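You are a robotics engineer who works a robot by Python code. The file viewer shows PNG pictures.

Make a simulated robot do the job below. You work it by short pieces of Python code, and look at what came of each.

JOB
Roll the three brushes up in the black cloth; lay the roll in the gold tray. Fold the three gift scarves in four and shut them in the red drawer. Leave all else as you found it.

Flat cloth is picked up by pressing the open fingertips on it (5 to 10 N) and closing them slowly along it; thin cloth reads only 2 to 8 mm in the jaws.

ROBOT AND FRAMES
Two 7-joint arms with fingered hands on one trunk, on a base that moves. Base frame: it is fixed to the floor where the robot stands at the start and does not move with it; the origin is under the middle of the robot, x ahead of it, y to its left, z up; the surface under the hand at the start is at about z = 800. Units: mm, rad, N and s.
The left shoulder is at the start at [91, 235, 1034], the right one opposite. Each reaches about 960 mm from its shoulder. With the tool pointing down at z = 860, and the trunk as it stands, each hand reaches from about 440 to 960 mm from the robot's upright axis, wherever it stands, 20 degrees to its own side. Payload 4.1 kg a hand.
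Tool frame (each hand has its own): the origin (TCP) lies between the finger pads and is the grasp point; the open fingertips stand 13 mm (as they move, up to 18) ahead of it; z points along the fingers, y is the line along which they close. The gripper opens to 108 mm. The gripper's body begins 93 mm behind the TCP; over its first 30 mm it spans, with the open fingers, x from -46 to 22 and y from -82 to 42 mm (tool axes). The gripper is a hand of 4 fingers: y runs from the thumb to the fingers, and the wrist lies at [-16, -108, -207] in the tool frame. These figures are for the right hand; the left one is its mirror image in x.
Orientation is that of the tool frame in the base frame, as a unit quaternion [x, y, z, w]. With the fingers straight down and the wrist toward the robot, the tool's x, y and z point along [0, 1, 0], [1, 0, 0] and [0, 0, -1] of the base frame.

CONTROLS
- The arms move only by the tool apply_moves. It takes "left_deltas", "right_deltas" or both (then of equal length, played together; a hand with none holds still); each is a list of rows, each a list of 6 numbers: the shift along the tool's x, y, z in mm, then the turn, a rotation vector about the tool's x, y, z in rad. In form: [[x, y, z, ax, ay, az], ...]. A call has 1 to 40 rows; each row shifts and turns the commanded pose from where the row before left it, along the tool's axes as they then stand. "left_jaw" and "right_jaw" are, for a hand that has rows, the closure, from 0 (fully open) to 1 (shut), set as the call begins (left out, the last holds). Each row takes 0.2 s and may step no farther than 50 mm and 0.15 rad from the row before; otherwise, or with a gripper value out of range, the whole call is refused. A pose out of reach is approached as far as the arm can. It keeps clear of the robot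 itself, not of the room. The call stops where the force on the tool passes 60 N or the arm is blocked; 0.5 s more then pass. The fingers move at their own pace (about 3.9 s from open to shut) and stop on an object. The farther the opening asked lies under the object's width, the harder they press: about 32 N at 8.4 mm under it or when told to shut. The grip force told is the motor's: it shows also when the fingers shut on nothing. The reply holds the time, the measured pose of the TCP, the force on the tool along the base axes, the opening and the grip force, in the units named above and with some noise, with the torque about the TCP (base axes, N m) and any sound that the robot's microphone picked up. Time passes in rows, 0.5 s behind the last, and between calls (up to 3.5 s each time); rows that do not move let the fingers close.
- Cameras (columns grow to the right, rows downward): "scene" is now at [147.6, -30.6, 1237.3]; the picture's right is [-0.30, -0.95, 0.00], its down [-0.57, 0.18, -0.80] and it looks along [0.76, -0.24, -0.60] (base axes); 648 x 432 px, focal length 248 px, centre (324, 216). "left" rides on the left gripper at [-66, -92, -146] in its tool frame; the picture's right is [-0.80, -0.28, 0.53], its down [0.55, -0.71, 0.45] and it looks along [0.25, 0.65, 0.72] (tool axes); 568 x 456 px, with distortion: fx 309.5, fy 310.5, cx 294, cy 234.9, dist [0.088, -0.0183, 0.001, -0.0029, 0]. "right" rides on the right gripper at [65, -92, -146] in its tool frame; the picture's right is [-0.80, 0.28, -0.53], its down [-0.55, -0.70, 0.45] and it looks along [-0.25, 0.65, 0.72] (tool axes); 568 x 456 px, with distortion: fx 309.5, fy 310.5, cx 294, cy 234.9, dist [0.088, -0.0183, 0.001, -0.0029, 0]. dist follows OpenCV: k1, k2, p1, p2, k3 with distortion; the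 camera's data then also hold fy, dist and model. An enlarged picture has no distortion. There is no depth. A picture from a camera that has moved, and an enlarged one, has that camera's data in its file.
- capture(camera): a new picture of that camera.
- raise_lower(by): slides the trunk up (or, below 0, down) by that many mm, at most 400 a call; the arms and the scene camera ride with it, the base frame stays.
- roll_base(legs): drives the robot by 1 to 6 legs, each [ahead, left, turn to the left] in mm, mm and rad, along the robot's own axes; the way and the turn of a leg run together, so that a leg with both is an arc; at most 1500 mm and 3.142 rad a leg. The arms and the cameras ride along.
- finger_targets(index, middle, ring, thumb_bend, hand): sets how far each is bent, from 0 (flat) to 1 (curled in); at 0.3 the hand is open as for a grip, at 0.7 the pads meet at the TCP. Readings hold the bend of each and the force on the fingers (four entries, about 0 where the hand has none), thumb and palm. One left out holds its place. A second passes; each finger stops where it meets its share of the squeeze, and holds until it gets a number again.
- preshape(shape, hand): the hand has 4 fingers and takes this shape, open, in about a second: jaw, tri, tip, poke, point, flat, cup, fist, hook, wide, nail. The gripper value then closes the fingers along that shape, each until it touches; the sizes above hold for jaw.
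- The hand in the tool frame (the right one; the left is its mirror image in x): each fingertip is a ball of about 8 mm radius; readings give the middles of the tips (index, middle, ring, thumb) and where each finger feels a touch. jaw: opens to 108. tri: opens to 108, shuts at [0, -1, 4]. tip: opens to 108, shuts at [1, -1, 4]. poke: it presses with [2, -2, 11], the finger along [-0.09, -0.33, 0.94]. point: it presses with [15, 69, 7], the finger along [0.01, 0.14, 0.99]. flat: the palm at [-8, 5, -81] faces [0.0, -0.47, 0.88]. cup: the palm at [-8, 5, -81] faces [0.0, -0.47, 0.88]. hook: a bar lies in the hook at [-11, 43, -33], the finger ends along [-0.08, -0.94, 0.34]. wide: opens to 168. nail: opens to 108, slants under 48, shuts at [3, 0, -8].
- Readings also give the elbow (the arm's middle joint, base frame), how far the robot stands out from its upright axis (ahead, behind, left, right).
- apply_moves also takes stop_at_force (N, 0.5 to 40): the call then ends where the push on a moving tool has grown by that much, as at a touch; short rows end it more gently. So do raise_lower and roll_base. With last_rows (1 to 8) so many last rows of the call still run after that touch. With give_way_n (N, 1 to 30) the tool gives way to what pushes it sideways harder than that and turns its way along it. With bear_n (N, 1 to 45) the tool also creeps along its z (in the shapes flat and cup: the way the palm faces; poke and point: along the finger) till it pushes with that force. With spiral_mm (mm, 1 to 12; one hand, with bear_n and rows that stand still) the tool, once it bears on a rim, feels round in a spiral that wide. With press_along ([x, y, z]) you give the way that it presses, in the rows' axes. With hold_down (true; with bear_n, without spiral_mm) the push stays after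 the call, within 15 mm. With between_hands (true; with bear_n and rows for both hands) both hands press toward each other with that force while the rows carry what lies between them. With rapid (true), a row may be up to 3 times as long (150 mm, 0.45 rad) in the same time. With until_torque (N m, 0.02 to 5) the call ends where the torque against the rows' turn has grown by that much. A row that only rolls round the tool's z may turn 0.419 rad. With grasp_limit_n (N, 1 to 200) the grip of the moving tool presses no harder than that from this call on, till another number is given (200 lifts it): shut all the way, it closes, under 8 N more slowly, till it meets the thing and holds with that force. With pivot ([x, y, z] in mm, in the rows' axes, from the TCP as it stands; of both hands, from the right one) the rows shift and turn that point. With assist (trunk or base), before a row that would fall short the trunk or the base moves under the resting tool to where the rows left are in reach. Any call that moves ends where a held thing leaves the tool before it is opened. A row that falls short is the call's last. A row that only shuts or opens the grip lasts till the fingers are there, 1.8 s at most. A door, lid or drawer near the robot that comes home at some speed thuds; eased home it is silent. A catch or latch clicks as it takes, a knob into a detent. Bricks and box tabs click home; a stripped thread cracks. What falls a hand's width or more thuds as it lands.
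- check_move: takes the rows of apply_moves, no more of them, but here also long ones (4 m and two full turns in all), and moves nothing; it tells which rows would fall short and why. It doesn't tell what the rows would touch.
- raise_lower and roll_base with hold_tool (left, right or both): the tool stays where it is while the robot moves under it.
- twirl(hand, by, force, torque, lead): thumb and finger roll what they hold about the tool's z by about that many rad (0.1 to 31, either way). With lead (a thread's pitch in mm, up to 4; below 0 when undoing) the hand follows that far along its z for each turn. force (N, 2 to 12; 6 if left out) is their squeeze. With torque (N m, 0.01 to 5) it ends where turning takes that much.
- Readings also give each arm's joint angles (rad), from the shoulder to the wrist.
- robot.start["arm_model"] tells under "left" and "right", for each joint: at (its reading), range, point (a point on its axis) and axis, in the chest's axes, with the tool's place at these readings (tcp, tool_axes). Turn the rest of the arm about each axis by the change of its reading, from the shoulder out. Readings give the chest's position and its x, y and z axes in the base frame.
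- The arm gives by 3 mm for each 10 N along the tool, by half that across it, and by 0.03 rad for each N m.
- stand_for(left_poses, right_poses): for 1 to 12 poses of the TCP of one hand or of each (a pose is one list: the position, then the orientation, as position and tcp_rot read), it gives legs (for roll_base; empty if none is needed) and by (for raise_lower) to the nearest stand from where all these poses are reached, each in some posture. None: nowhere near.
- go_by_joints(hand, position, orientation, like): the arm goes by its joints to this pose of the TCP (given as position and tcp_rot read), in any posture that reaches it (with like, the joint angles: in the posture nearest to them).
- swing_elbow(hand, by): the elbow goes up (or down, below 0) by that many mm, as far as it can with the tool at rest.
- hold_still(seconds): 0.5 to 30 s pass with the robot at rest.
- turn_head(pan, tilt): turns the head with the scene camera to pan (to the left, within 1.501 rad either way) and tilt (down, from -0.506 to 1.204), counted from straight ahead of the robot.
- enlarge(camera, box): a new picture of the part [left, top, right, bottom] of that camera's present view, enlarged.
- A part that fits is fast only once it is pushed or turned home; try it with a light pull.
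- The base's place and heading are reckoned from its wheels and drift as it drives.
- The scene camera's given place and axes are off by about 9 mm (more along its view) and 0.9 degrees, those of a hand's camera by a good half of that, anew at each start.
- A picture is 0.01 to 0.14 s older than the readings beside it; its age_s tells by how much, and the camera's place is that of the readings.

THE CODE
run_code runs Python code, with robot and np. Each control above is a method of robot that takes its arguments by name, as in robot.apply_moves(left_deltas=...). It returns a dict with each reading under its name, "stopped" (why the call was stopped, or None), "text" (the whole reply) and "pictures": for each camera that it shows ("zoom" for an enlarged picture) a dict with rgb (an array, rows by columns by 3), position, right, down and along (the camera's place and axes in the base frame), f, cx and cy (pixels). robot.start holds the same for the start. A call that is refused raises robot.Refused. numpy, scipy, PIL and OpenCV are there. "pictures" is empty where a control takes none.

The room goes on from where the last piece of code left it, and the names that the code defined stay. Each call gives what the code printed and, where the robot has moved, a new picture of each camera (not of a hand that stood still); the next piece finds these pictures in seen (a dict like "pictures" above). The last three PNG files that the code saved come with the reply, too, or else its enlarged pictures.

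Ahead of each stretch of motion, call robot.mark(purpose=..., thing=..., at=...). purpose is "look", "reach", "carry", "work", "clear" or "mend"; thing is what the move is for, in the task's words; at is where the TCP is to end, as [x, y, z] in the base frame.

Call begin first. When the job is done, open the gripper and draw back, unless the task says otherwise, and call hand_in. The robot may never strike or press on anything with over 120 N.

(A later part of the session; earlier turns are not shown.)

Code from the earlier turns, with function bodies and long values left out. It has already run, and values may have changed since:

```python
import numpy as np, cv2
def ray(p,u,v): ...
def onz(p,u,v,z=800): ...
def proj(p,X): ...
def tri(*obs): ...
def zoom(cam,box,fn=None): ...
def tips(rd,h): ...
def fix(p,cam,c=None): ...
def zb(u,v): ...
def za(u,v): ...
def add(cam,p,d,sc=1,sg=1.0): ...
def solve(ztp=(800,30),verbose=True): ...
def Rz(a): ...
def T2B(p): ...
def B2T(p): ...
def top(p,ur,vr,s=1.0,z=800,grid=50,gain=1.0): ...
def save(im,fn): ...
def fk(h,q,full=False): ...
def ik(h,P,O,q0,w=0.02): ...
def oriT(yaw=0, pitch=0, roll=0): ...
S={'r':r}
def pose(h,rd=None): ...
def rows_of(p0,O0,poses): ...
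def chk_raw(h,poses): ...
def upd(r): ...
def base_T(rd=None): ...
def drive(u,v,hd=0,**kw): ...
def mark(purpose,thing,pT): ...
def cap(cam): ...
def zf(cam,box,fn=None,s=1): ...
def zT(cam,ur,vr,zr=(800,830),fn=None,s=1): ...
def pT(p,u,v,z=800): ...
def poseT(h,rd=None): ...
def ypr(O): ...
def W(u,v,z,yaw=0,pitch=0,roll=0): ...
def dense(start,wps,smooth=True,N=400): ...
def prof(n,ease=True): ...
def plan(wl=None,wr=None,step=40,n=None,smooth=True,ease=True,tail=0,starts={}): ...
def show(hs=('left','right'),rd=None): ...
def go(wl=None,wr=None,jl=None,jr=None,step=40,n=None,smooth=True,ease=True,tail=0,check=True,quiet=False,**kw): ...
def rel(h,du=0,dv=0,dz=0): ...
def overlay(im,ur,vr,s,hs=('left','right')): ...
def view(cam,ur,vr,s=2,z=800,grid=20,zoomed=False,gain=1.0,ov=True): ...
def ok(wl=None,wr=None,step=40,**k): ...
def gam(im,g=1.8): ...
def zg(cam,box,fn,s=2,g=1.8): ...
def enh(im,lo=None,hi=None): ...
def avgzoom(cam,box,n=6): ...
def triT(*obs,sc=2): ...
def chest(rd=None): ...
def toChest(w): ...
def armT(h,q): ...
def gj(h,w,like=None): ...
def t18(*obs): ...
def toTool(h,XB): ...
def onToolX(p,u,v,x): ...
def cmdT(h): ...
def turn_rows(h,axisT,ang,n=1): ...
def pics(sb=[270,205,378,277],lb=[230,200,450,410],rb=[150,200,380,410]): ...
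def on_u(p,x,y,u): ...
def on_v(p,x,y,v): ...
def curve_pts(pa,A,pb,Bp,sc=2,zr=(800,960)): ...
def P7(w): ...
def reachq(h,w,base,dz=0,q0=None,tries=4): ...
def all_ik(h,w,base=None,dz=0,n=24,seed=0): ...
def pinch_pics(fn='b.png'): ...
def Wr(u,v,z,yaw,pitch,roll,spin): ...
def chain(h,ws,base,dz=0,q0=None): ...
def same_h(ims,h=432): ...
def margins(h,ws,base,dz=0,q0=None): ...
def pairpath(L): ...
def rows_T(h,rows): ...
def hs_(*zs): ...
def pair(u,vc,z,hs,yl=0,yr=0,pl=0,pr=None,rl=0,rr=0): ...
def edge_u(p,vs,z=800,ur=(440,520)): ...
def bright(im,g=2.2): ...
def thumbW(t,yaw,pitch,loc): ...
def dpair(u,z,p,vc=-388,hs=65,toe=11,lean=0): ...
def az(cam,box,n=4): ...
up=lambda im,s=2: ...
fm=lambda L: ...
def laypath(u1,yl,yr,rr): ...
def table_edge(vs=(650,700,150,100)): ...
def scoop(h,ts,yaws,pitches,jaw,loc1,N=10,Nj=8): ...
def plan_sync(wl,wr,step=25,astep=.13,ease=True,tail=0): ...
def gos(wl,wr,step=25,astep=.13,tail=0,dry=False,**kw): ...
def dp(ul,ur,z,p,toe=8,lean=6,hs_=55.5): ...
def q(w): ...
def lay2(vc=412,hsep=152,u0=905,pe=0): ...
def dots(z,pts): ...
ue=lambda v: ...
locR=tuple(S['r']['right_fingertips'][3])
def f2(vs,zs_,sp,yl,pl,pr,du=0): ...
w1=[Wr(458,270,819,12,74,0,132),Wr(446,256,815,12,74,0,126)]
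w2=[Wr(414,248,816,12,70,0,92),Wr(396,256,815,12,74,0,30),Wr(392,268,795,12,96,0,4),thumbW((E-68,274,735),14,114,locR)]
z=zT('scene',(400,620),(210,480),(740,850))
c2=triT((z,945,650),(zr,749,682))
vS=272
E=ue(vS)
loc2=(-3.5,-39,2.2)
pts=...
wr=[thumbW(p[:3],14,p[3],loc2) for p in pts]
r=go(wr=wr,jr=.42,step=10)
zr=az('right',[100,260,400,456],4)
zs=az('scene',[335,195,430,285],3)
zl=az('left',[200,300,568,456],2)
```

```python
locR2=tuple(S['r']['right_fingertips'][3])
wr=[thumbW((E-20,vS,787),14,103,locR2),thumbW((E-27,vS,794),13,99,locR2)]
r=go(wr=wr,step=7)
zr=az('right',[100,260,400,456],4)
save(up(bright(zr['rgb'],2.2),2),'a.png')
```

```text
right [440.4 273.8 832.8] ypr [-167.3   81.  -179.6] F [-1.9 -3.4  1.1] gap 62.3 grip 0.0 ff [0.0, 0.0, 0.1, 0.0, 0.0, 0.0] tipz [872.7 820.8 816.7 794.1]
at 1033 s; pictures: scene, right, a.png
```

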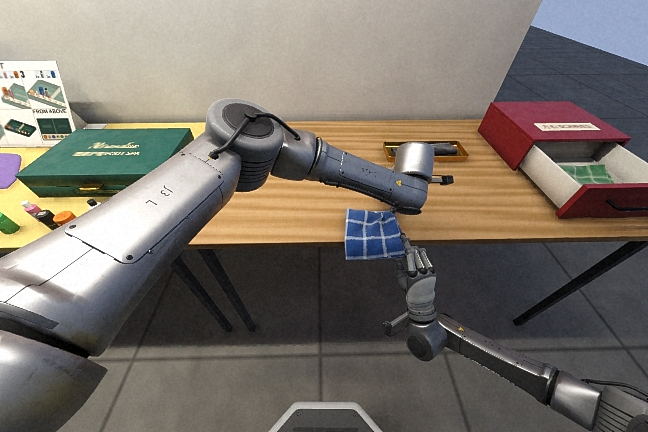

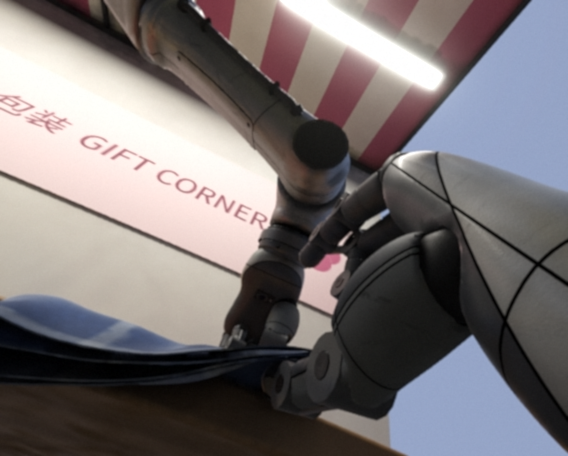

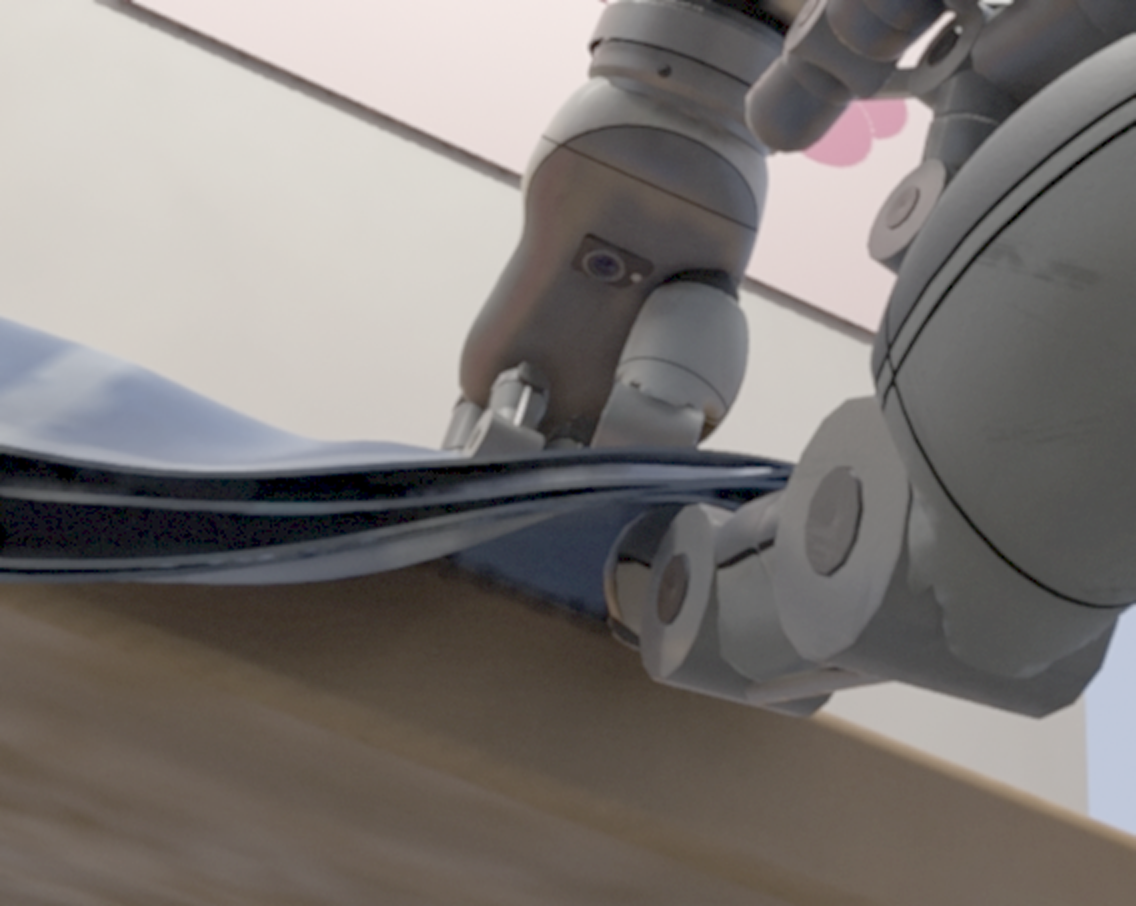

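```python
t0=B2T(tips(S['r'],'right'))[3]
rows=scoop('right',[t0,(E-22,273,795),(E-18,273,797)],(13,12),(99,82),1,(0.5,-9.5,3),N=11,Nj=10)
print(robot.check_move(right_deltas=rows)['text'].split('\n')[0])
r=upd(robot.apply_moves(right_deltas=rows+[[0.]*6]*2,right_jaw=1,grasp_limit_n=25));show()
print(r['right_fingertips'])
zr=az('right',[100,230,400,420],3)
save(up(bright(zr['rgb'],2.2),2),'a.png')
z=zT('scene',(400,620),(210,480),(740,850));save(up(bright(z['rgb'],1.5),1.5),'b.png')
```

```text
every row is in reach
left [585.4 261.  817.8] ypr [ 0.3 -5.8  0.1] F [ 0.3 -1.3 -0.2] gap 0.0 grip 25.2 ff [0.0, 0.1, 0.0, 0.0, 0.1, 0.0] tipz [813.1 881.  889.4 816.9]
right [457.6 272.8 806.7] ypr [10.8 81.9  1.4] F [-1.8 -3.5  1.8] gap 0.0 grip 22.2 ff [0.1, 0.0, 0.1, 0.0, 0.1, 0.1] tipz [807.8 809.7 808.2 792.5]
[[2.0, 1.7, 4.5], [-9.2, -4.2, -50.7], [-26.5, -6.9, -60.1], [-0.2, -13.6, 5.3]]
at 1036 s; pictures: scene, right, a.png, b.png
```

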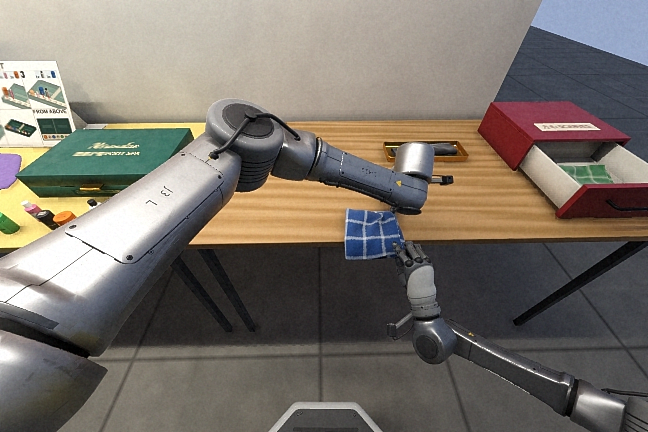

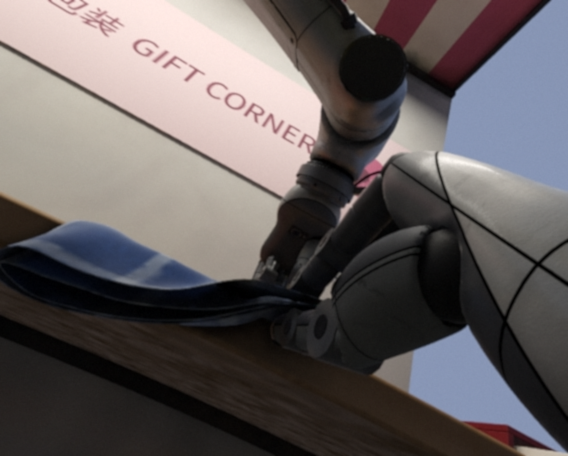

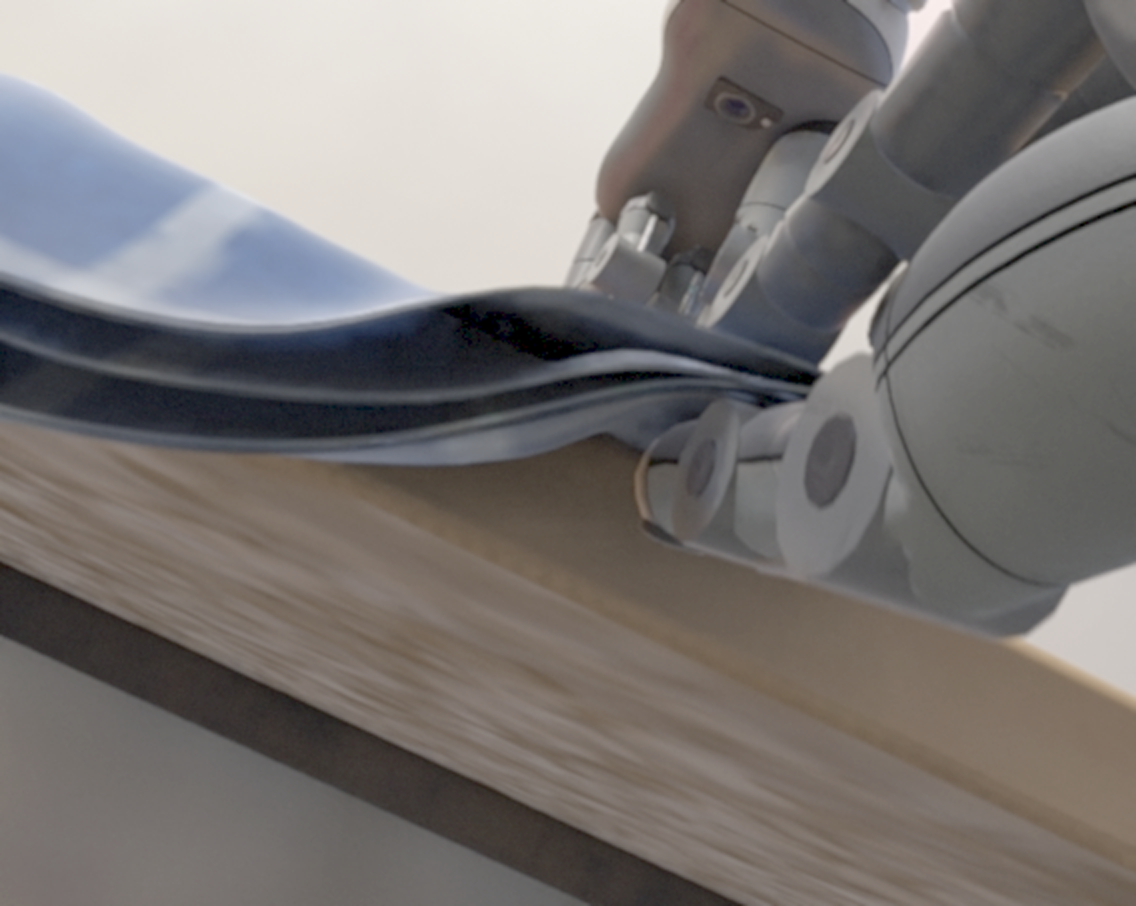

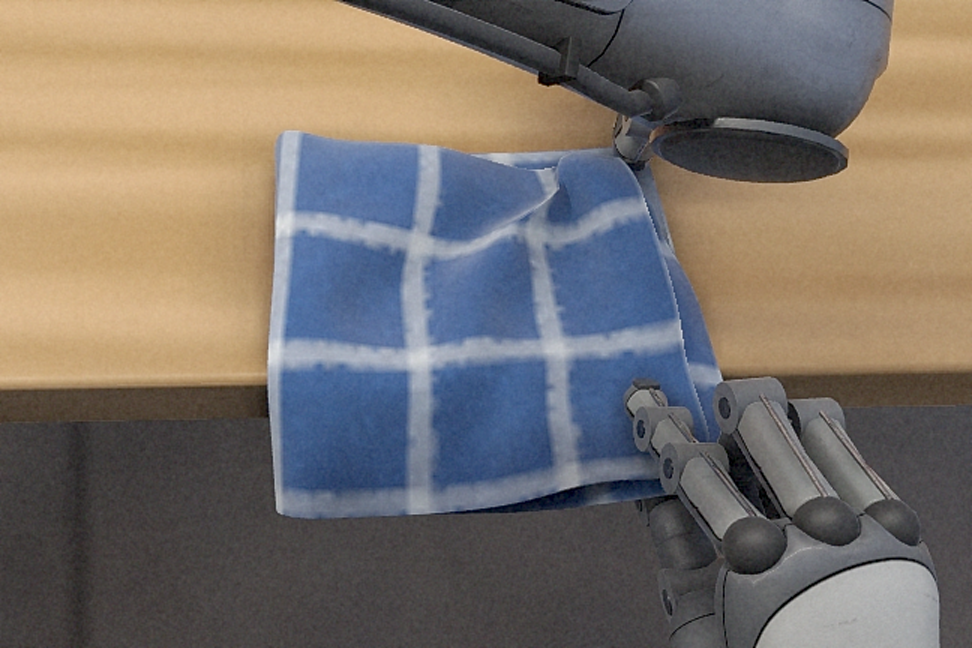

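```python
locL=(3.0,-35,2.6);vF=388;EF=ue(vF)
wl=[W(588,262,850,0,-4,0),W(565,300,895,-3,10,0),W(490,390,900,-8,45,0),W(405,440,850,-12,82,0),W(378,425,800,-14,102,0),thumbW((EF-75,398,738),-14,108,locL)]
chain('left',wl,base_T()[:2]);o=ok(wl=wl,step=40);print(o)
if o[0]:
    mark('reach','blue scarf, folded edge',wl[-1][0])
    r=go(wl=wl[:1],step=14,quiet=True)
    r=go(wl=wl[1:],jl=.49,step=40);print(r['left_fingertips'])
z=zT('scene',(400,620),(210,480),(740,850));save(up(bright(z['rgb'],1.5),2),'a.png')
zl=az('left',[170,240,568,456],3);save(up(bright(zl['rgb'],2.2),2),'b.png')
```

```text
l [588. 262. 850.] e=0.0 m=0.53(j2) [ 1.66  0.13 -1.72  1.34  1.09 -1.16  1.75] elb [ 383.  587. 1164.]
   l [565. 300. 895.] e=0.0 m=0.70(j2) [ 1.69  0.3  -1.75  1.71  0.76 -1.3   2.  ] elb [ 392.  645. 1192.]
   l [490. 390. 900.] e=0.0 m=0.16(j6) [ 1.5   0.4  -2.04  2.11 -0.11 -1.85  2.28] elb [ 393.  711. 1125.]
   l [405. 440. 850.] e=0.0 m=0.02(j6) [ 0.94  0.4  -2.03  1.74 -1.22 -1.99  2.04] elb [308. 773. 925.]
   l [378. 425. 800.] e=0.0 m=0.02(j6) [ 0.71  0.28 -1.89  1.27 -1.62 -1.99  2.21] elb [246. 745. 852.]
   l [386. 398. 770.] e=0.0 m=0.02(j6) [ 0.62  0.15 -1.77  0.95 -1.74 -1.99  2.36] elb [215. 700. 825.]
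(True, 'every row is in reach')
left [386.2 396.9 768.9] ypr [ 165.9   72.  -179.7] F [0.5 2.  0.2] gap 58.3 grip 0.0 ff [0.0, 0.1, 0.0, 0.1, 0.0, 0.0] tipz [804.1 749.  742.7 735.9]
[[0.1, 35.6, 4.3], [8.5, -4.4, -50.6], [27.1, -7.9, -60.4], [3.1, -35.7, 3.1]]
at 1042 s; pictures: scene, left, a.png, b.png
```

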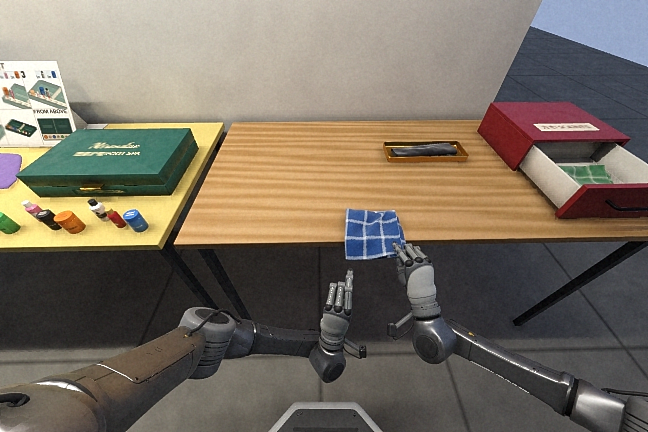

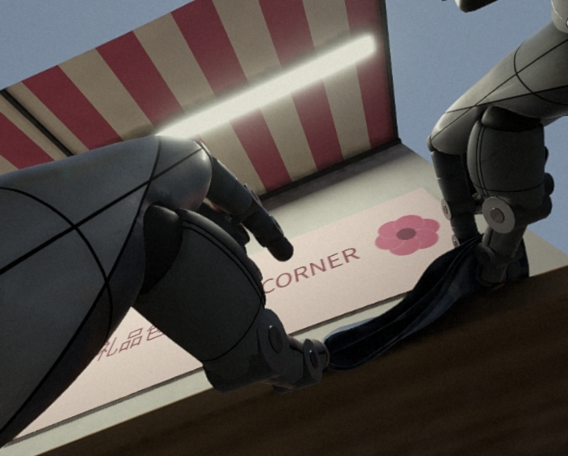

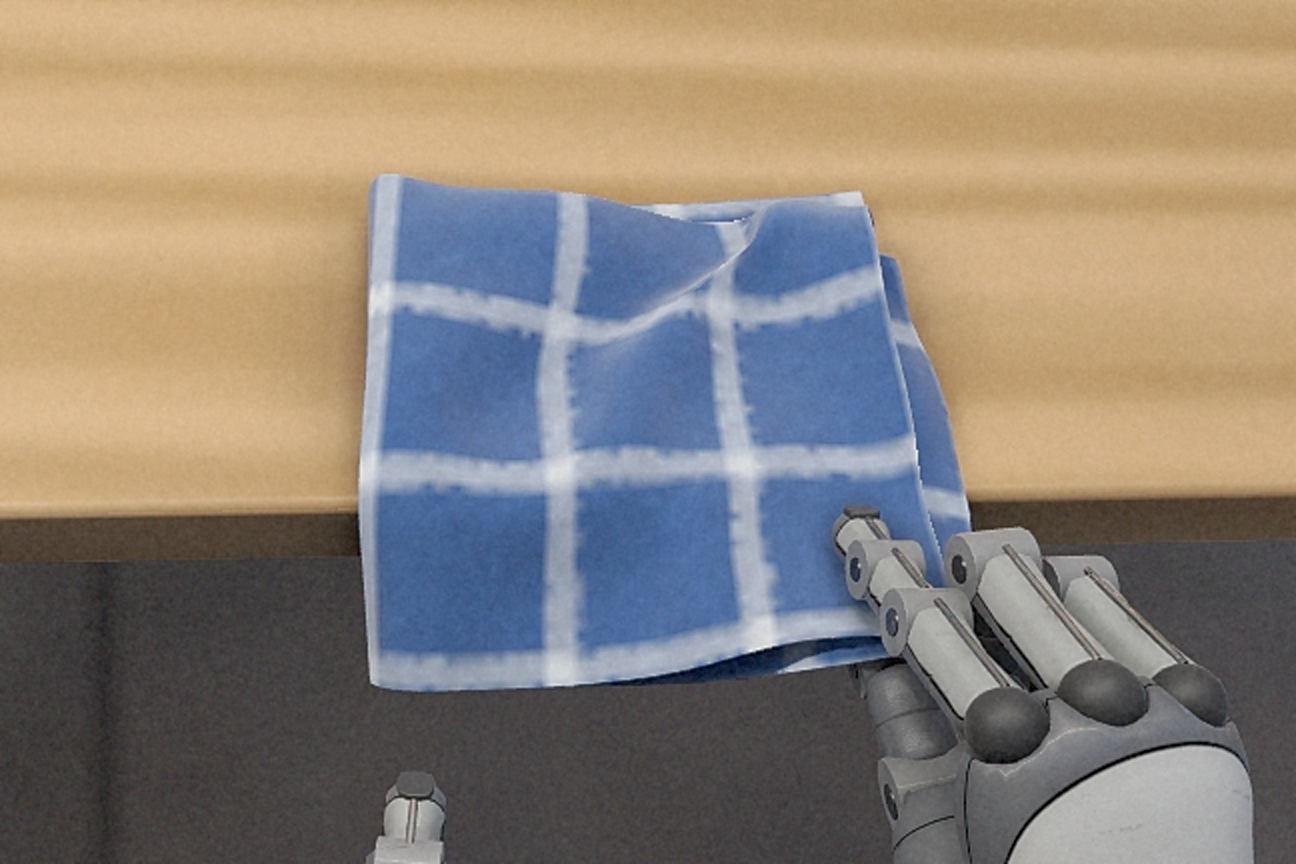

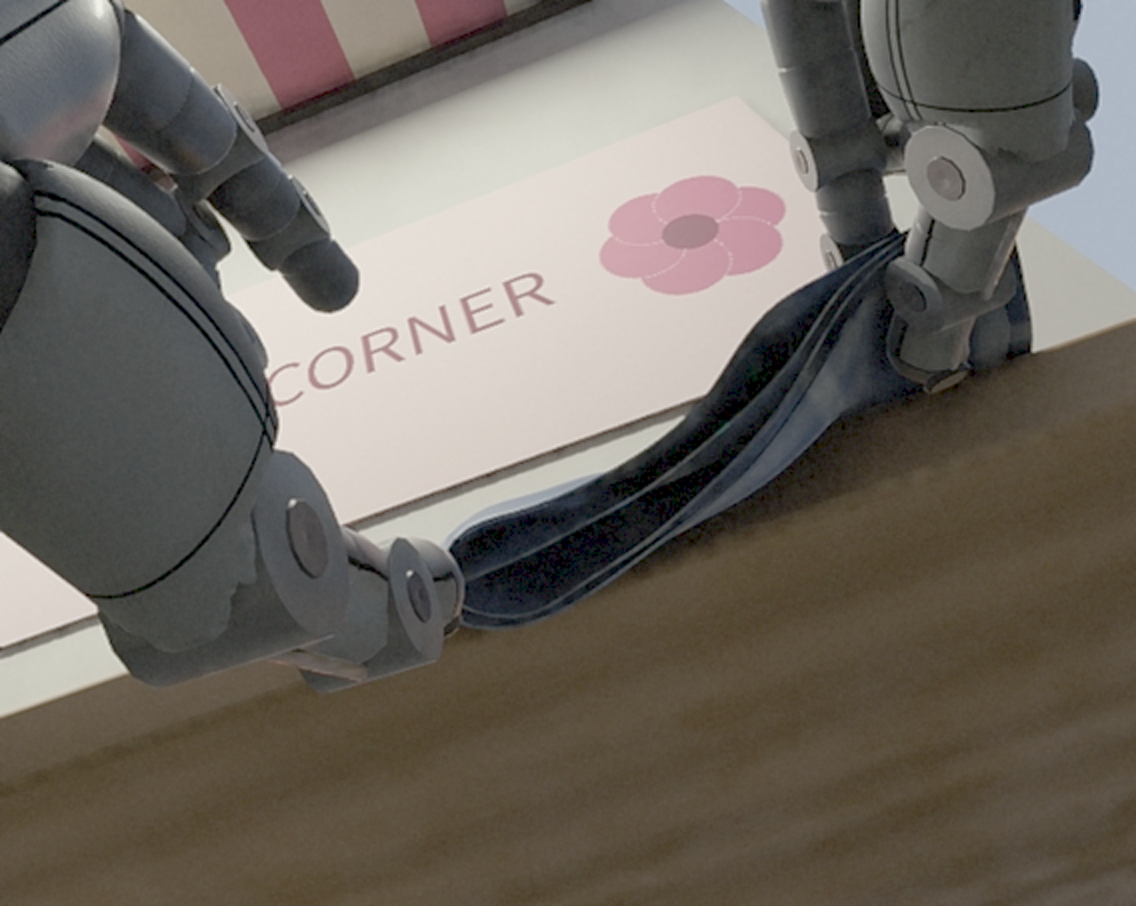

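```python
zr=az('right',[0,220,160,340],4);save(up(bright(zr['rgb'],2.3),1.5),'a.png')
print(B2T(zl['position']),B2T(zr['position']))
for px in [(495,629),(560,612)]:
    print(px,[np.round(on_u(zl,px[0]/2,px[1]/2,u),1) for u in (430,440,450,460)])
print('top hem',[np.round(on_u(zl,250,262,u),1) for u in (420,430,440)])
print('scene fold corner',[np.round(on_u(z,188,343,u),1) for u in (420,430,440,450)])
```

```text
[265.008 360.797 635.486] [289.078 305.977 738.054]
(495, 629) [array([430. , 389.2, 743.4]), array([440. , 390.9, 750. ]), array([450. , 392.6, 756.5]), array([460. , 394.3, 763. ])]
(560, 612) [array([430. , 375.9, 742.2]), array([440. , 376.8, 748.7]), array([450. , 377.7, 755.1]), array([460. , 378.6, 761.6])]
top hem [array([420. , 381. , 758.6]), array([430. , 382.3, 766.5]), array([440. , 383.6, 774.4])]
scene fold corner [array([420. , 405.3, 796.5]), array([430. , 403.8, 781.3]), array([440. , 402.2, 766.1]), array([450. , 400.7, 750.9])]
at 1042 s; pictures: a.png
```

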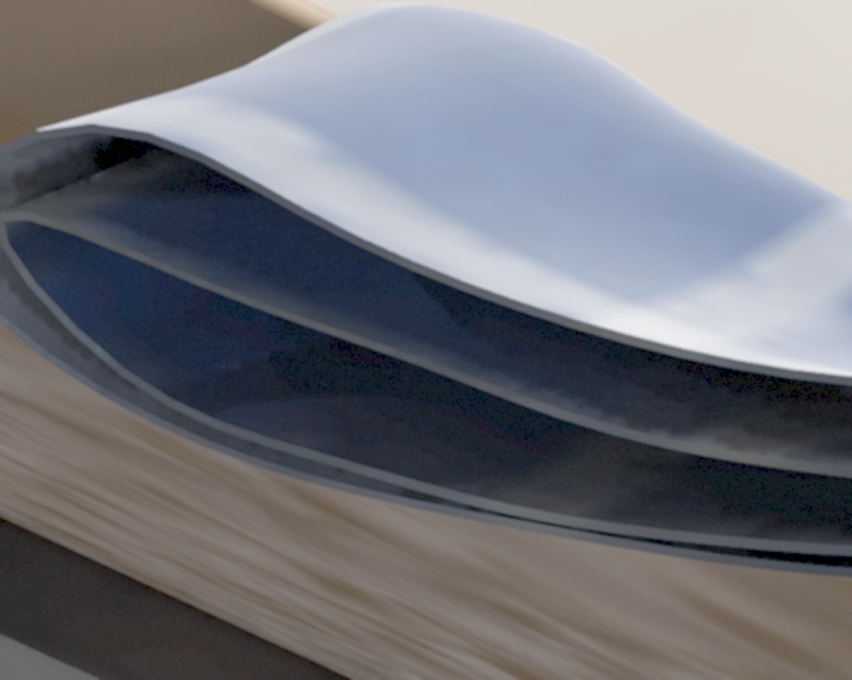

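```python
def curve_match(za,pa,zb,ptsb,sa=2,sb=1.5):
    best=None;ptsb=np.array(ptsb,float)
    t=np.linspace(0,len(ptsb)-1,200);xs=np.interp(t,range(len(ptsb)),ptsb[:,0]);ys=np.interp(t,range(len(ptsb)),ptsb[:,1])
    for x,y in zip(xs,ys):
        X,e=tri((za,pa[0]/sa,pa[1]/sa),(zb,x/sb,y/sb))
        if best is None or e[0]<best[1]: best=(np.round(B2T(X),1),e[0])
    return best
low=[(0,320),(100,400),(250,465),(450,515),(650,552),(850,572)]
topc=[(40,130),(140,135),(280,205),(450,280),(650,345),(850,380)]
for pa in [(470,626),(495,629),(560,612),(640,562)]: print('low',curve_match(zl,pa,zr,low))
for pa in [(455,545),(500,520),(560,498)]: print('top',curve_match(zl,pa,zr,topc))
```

```text
low (array([447.4, 396.2, 756.3]), 1.5)
low (array([447.8, 392.2, 755. ]), 0.0)
low (array([447.8, 377.5, 753.8]), 0.0)
low (array([444.9, 357.6, 756.5]), 0.0)
top (array([430.7, 393. , 765.7]), 0.2)
top (array([430.8, 382.1, 768.2]), 0.0)
top (array([431.5, 368.1, 768.6]), 0.0)
at 1042 s; pictures: none, as the robot has not moved
```

```python
locL=tuple(S['r']['left_fingertips'][3]);vF=387
pts=[(435,391,736,108),(460,vF,740,108),(464,vF,752,107),(461,vF,770,104),(453,vF,785,100),(448,vF,793,97)]
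wl=[thumbW(p[:3],-14,p[3],locL) for p in pts]
o=ok(wl=wl,step=10);print(o)
if o[0]:
    mark('work','blue scarf, scoop the folded edge',wl[-1][0])
    r=go(wl=wl,step=10)
zr=az('right',[0,190,300,380],3);save(up(bright(zr['rgb'],2.3),1.5),'a.png')
zl=az('left',[220,240,480,420],3);save(up(bright(zl['rgb'],2.2),1.5),'b.png')
```

```text
(True, 'every row is in reach')
left [439.9 386.4 828. ] ypr [ 164.    83.  -178.2] F [-0.3  2.  -1.5] gap 58.3 grip 0.1 ff [0.0, 0.1, 0.0, 0.0, 0.0, 0.0] tipz [863.9 817.5 812.7 792.9]
at 1046 s; pictures: scene, left, a.png, b.png
```

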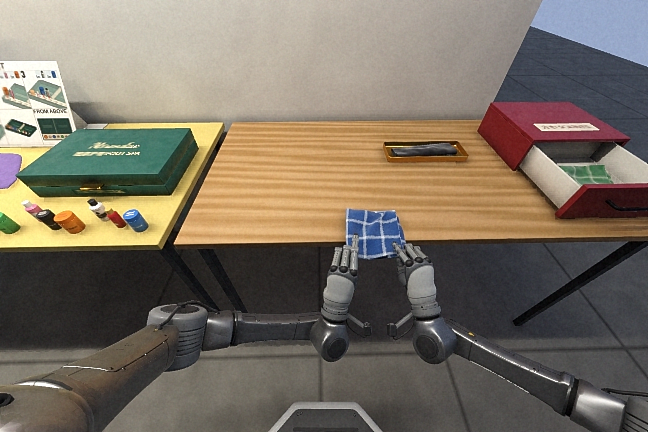

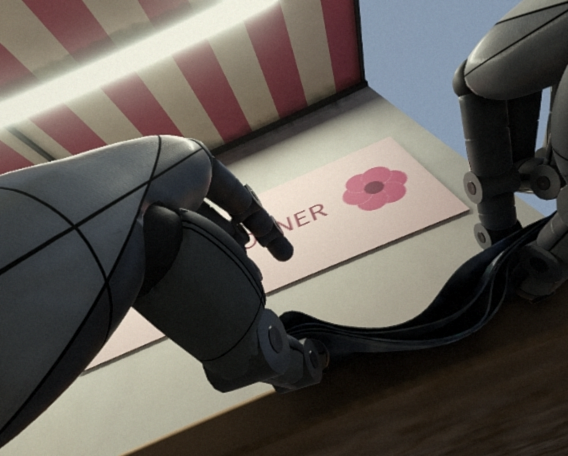

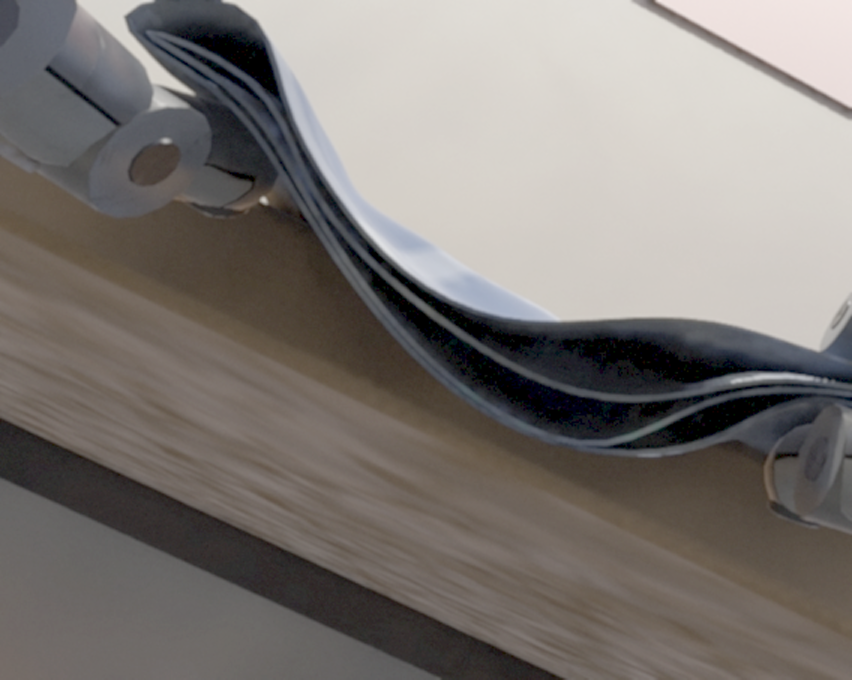

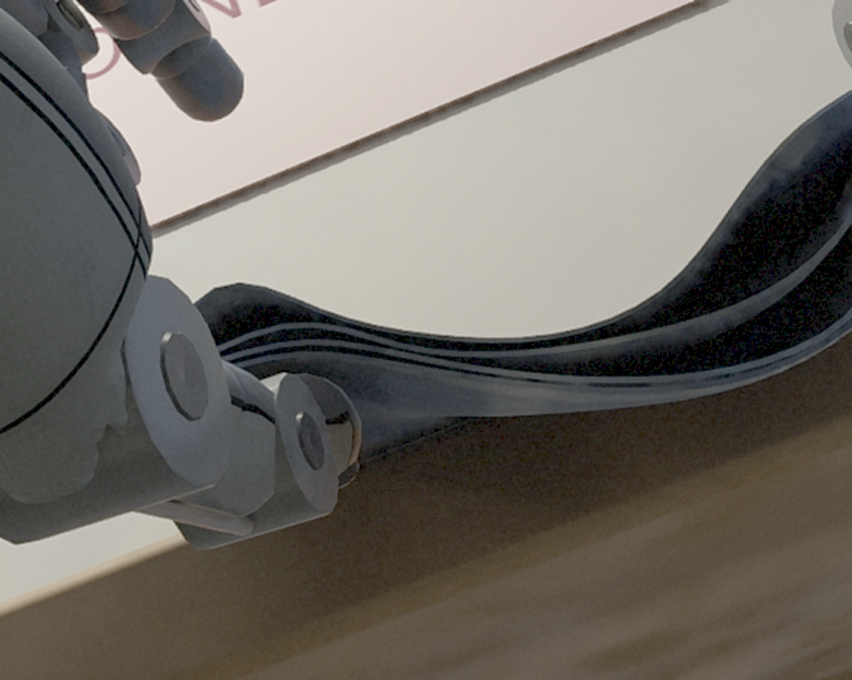

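```python
t0=B2T(tips(S['r'],'left'))[3]
rows=scoop('left',[t0,(452,387,795),(456,387,797)],(-14,-13),(97,82),1,(-0.5,-9.5,3),N=10,Nj=10)
c=robot.check_move(left_deltas=rows)['text'].split('\n')[0];print(c)
if 'short' not in c:
    r=upd(robot.apply_moves(left_deltas=rows+[[0.]*6]*3,left_jaw=1,grasp_limit_n=25));show()
print(r['left_fingertips'])
zr=az('right',[0,190,340,380],3);save(up(bright(zr['rgb'],2.3),1.5),'a.png')
z=zT('scene',(400,620),(210,480),(740,850));save(up(bright(z['rgb'],1.5),1.5),'b.png')
print(S['r']['left_joint angles'],S['r']['right_joint angles'])
```

```text
every row is in reach
left [454.4 388.  806.8] ypr [-13.4  82.2   0.5] F [-0.3  2.5  1.1] gap 0.0 grip 13.6 ff [0.1, 0.0, 0.1, 0.1, 0.0, 0.1] tipz [810.7 809.4 807.2 793.1]
right [457.6 272.8 806.8] ypr [10.8 82.   1.5] F [-2.4 -2.4  1.7] gap 0.0 grip 24.9 ff [0.1, 0.0, 0.0, 0.0, 0.0, 0.0] tipz [807.9 813.9 812.7 793.7]
[[-1.4, 4.5, 4.3], [8.5, -4.4, -50.6], [27.1, -7.9, -60.4], [0.1, -13.0, 5.7]]
[0.565, 0.323, -1.491, 1.433, -1.58, -1.447, 2.103] [0.14, 0.787, -0.935, 1.669, -1.939, -1.103, 2.529]
at 1050 s; pictures: scene, left, a.png, b.png
```

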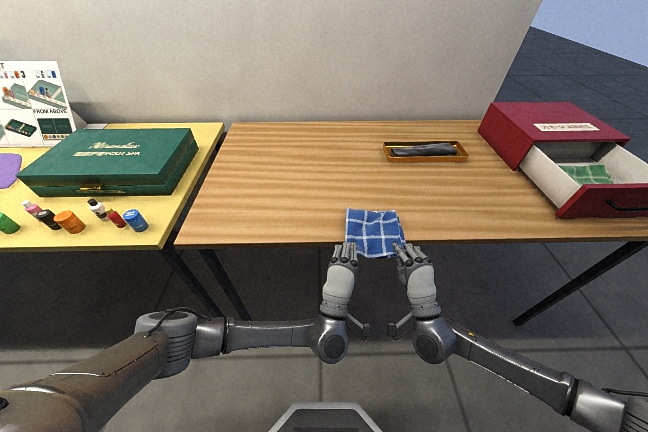

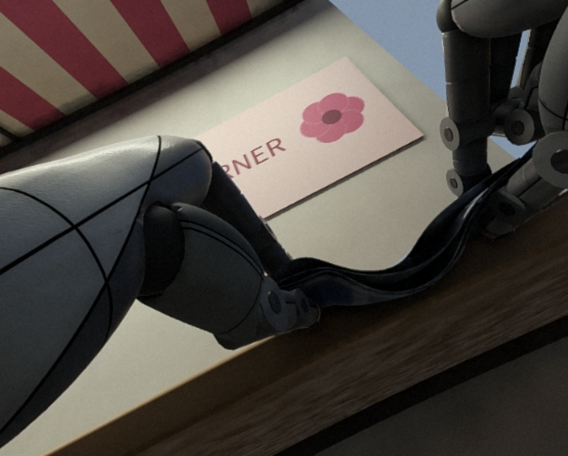

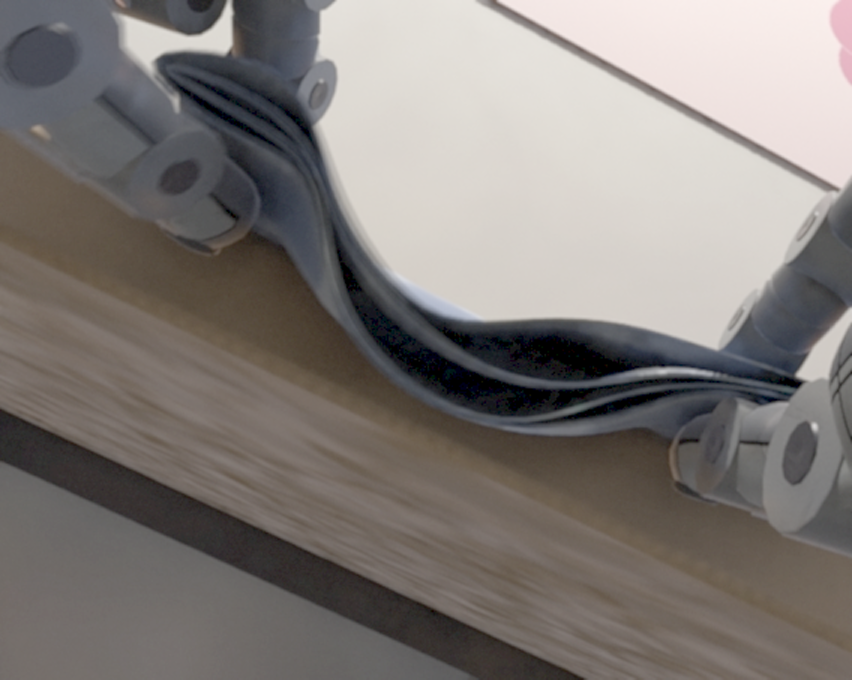

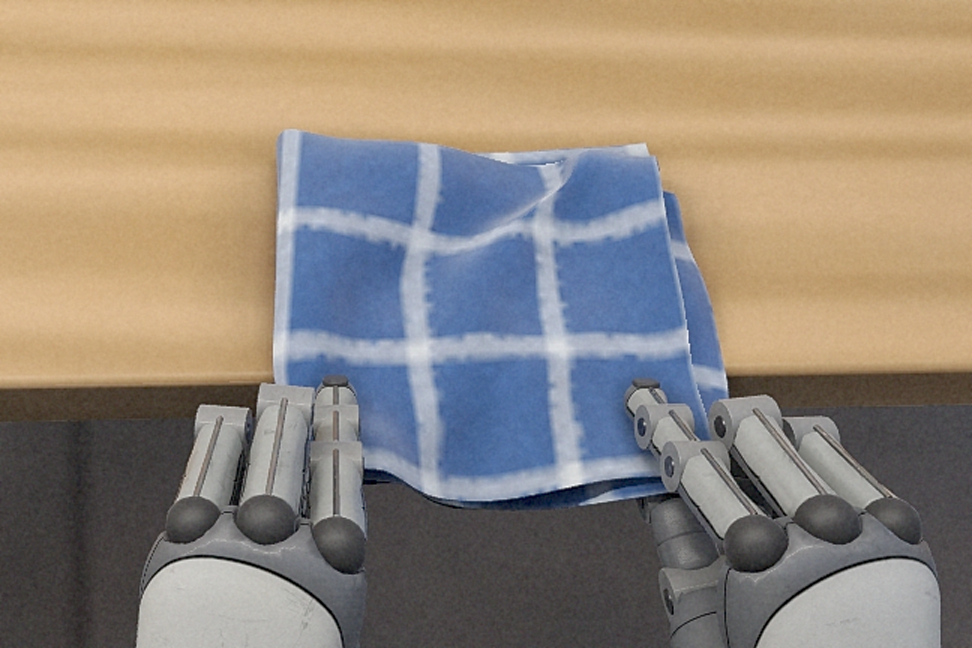

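```python
L=[(470,330.5,850,72),(520,334,930,52),(575,356,1030,36),(605,374,1098,30)]
wl=[dpair(u,z_,p,vc=v,hs=58,toe=12)[0] for u,v,z_,p in L];wr=[dpair(u,z_,p,vc=v,hs=58,toe=12)[1] for u,v,z_,p in L]
if gos(wl,wr,step=26,dry=True):
    mark('carry','blue scarf, to the red drawer',(650,-384,880))
    r=gos(wl,wr,step=26)
    print(B2T(r['left_elbow']),B2T(r['right_elbow']))
z=zT('scene',(560,660),(260,490),(930,1130));save(up(bright(z['rgb'],1.5),1.5),'a.png')
```

```text
16 rows; sep 115 116 every row is in reach
16 rows; sep 115 116 every row is in reach
left [ 605.3  431.9 1098.1] ypr [-12.   30.2  -0.1] F [-1.5 -0.1  0.9] gap 0.0 grip 25.5 ff [0.0, 0.1, 0.1, 0.1, 0.0, 0.1] tipz [1096.3 1152.8 1157.6 1088.4]
right [ 606.1  315.8 1098.5] ypr [12.  30.1  0. ] F [-1.8 -3.1  0.8] gap 0.0 grip 25.2 ff [0.1, 0.0, 0.0, 0.0, 0.0, 0.1] tipz [1095.8 1153.1 1157.2 1087.9]
None
[ 362.24   751.803 1014.   ] [ 293.862  -32.945 1098.   ]
at 1054 s; pictures: scene, right, left, a.png
```

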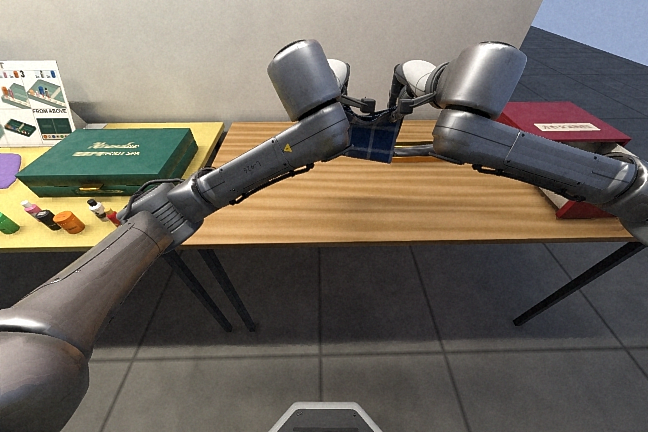

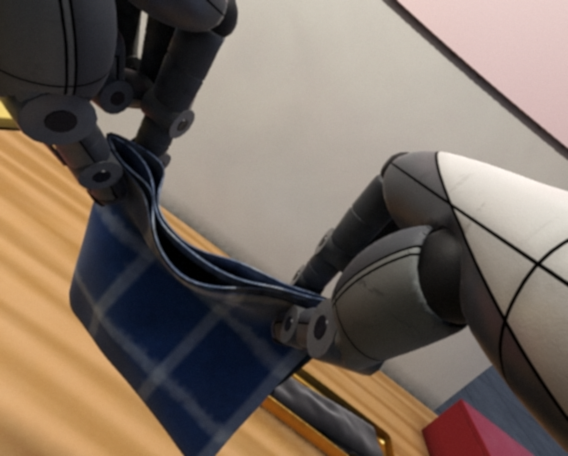

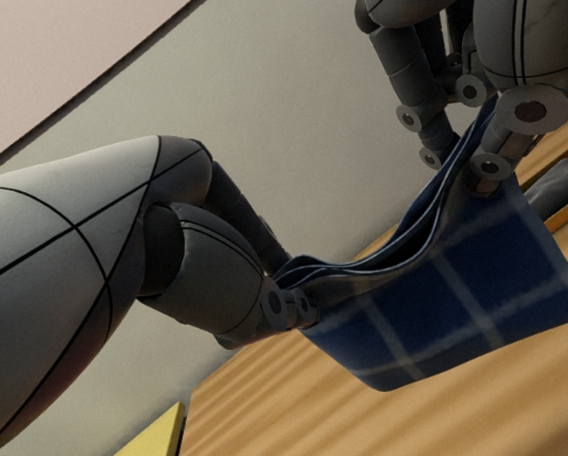

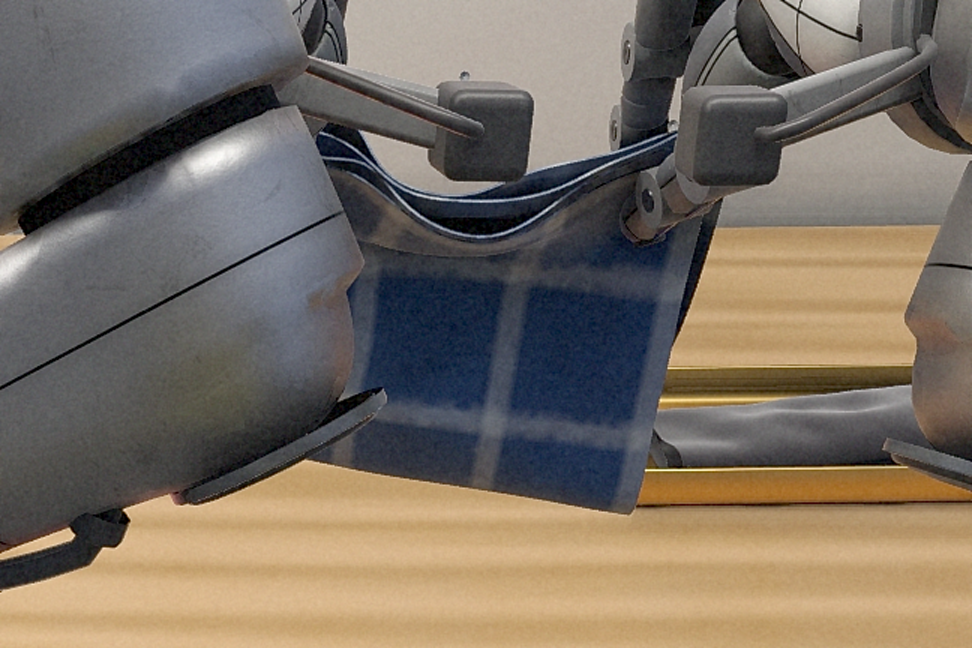

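```python
r=drive(-75,-300,0);show();print(r['stopped'])
z=zT('scene',(500,860),(-560,-200),(800,930));save(up(bright(z['rgb'],1.4),2),'a.png')
```

```text
base [ -72.6 -309.2    0.9]
left [ 610.6 -325.4 1098.2] ypr [-11.3  30.2  -0.2] F [-0.9  1.1  0.9] gap 0.0 grip 25.1 ff [0.0, 0.0, 0.0, 0.1, 0.0, 0.1] tipz [1096.4 1152.9 1157.7 1088.6]
right [ 613.4 -441.9 1098.5] ypr [12.8 30.1 -0. ] F [-2.5 -1.4  1.9] gap 0.0 grip 25.5 ff [0.1, 0.0, 0.1, 0.0, 0.1, 0.1] tipz [1095.8 1153.1 1157.3 1087.9]
None
at 1059 s; pictures: scene, right, left, a.png
```

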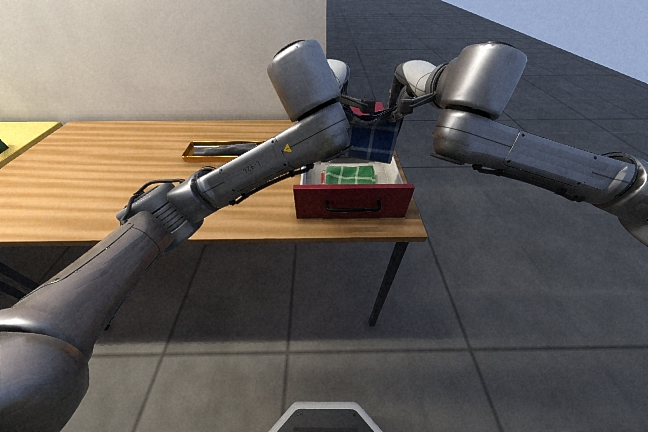

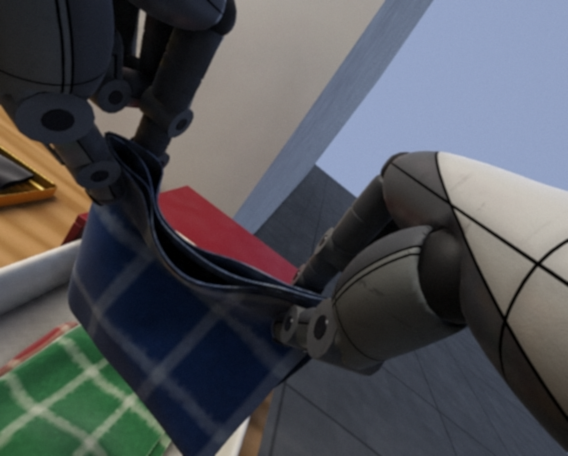

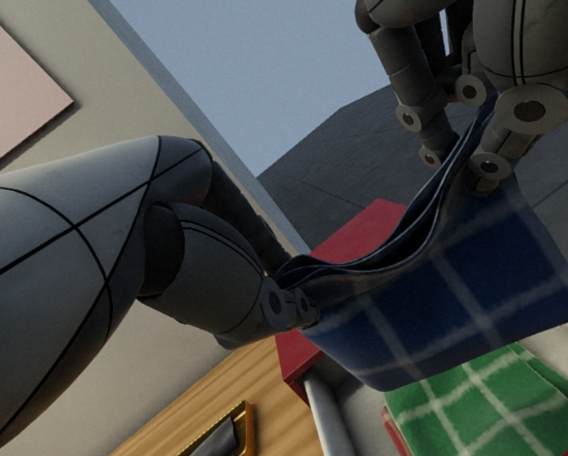

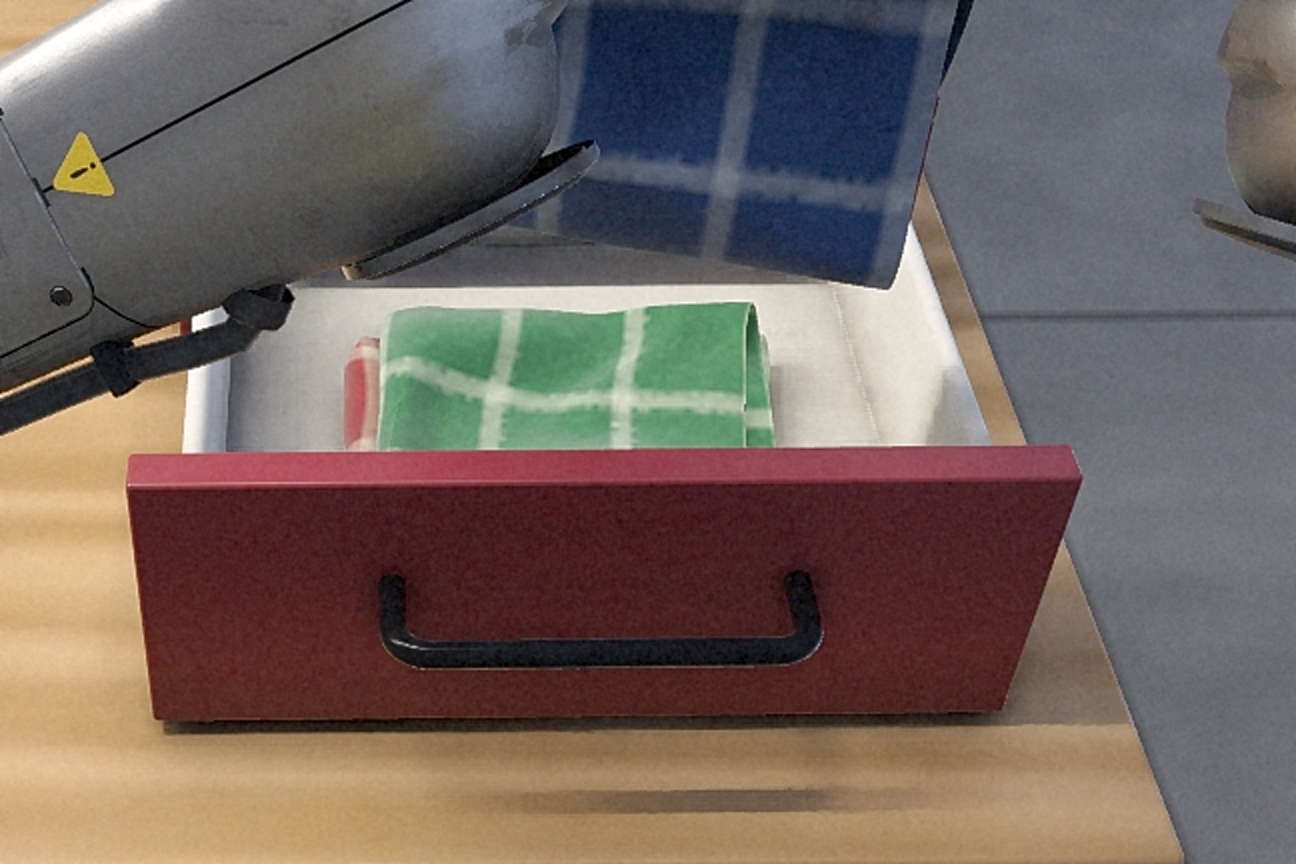

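```python
for nm,px,zz in [('panel in L',(130,455),919),('panel in R',(1073,446),919),('panel out L',(127,487),919),('panel out R',(1083,478),919),('green farL',(392,310),852),('green farR',(755,303),852),('green nearL',(378,450),848),('green nearR',(775,447),845),('handle L',(415,656),875),('handle R',(790,651),875)]:
    print(nm,np.round(pT(z,px[0]/2,px[1]/2,zz),1))
pl=cap('left');pr=cap('right')
zl=az('left',[260,320,568,456],2);zr=az('right',[0,260,280,456],2)
save(up(bright(zl['rgb'],1.5),2),'a.png');save(up(bright(zr['rgb'],1.5),2),'b.png')
print('cab top-left corner',np.round(pT(pl,283,379,924),1))
print('blue low corners',triT((z,890,289),(pr,195*2,460*2)),triT((pl,385*2,391*2),(pr,70*2,300*2)))
```

```text
panel in L [ 574.2 -213.7  919. ]
panel in R [ 585.1 -529.6  919. ]
panel out L [ 557.9 -214.4  919. ]
panel out R [ 568.6 -529.2  919. ]
green farL [ 750.9 -299.7  852. ]
green farR [ 758.9 -452.8  852. ]
green nearL [ 664.1 -295.2  848. ]
green nearR [ 672.6 -451.8  845. ]
handle L [ 525.2 -309.8  875. ]
handle R [ 530.  -434.8  875. ]
cab top-left corner [ 793.3 -205.3  924. ]
blue low corners (array([ 609.4, -461.1,  964.4]), [2.4, 2.4]) (array([ 622.9, -326.9,  992.3]), [1.5, 1.5])
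at 1059 s; pictures: a.png, b.png
```

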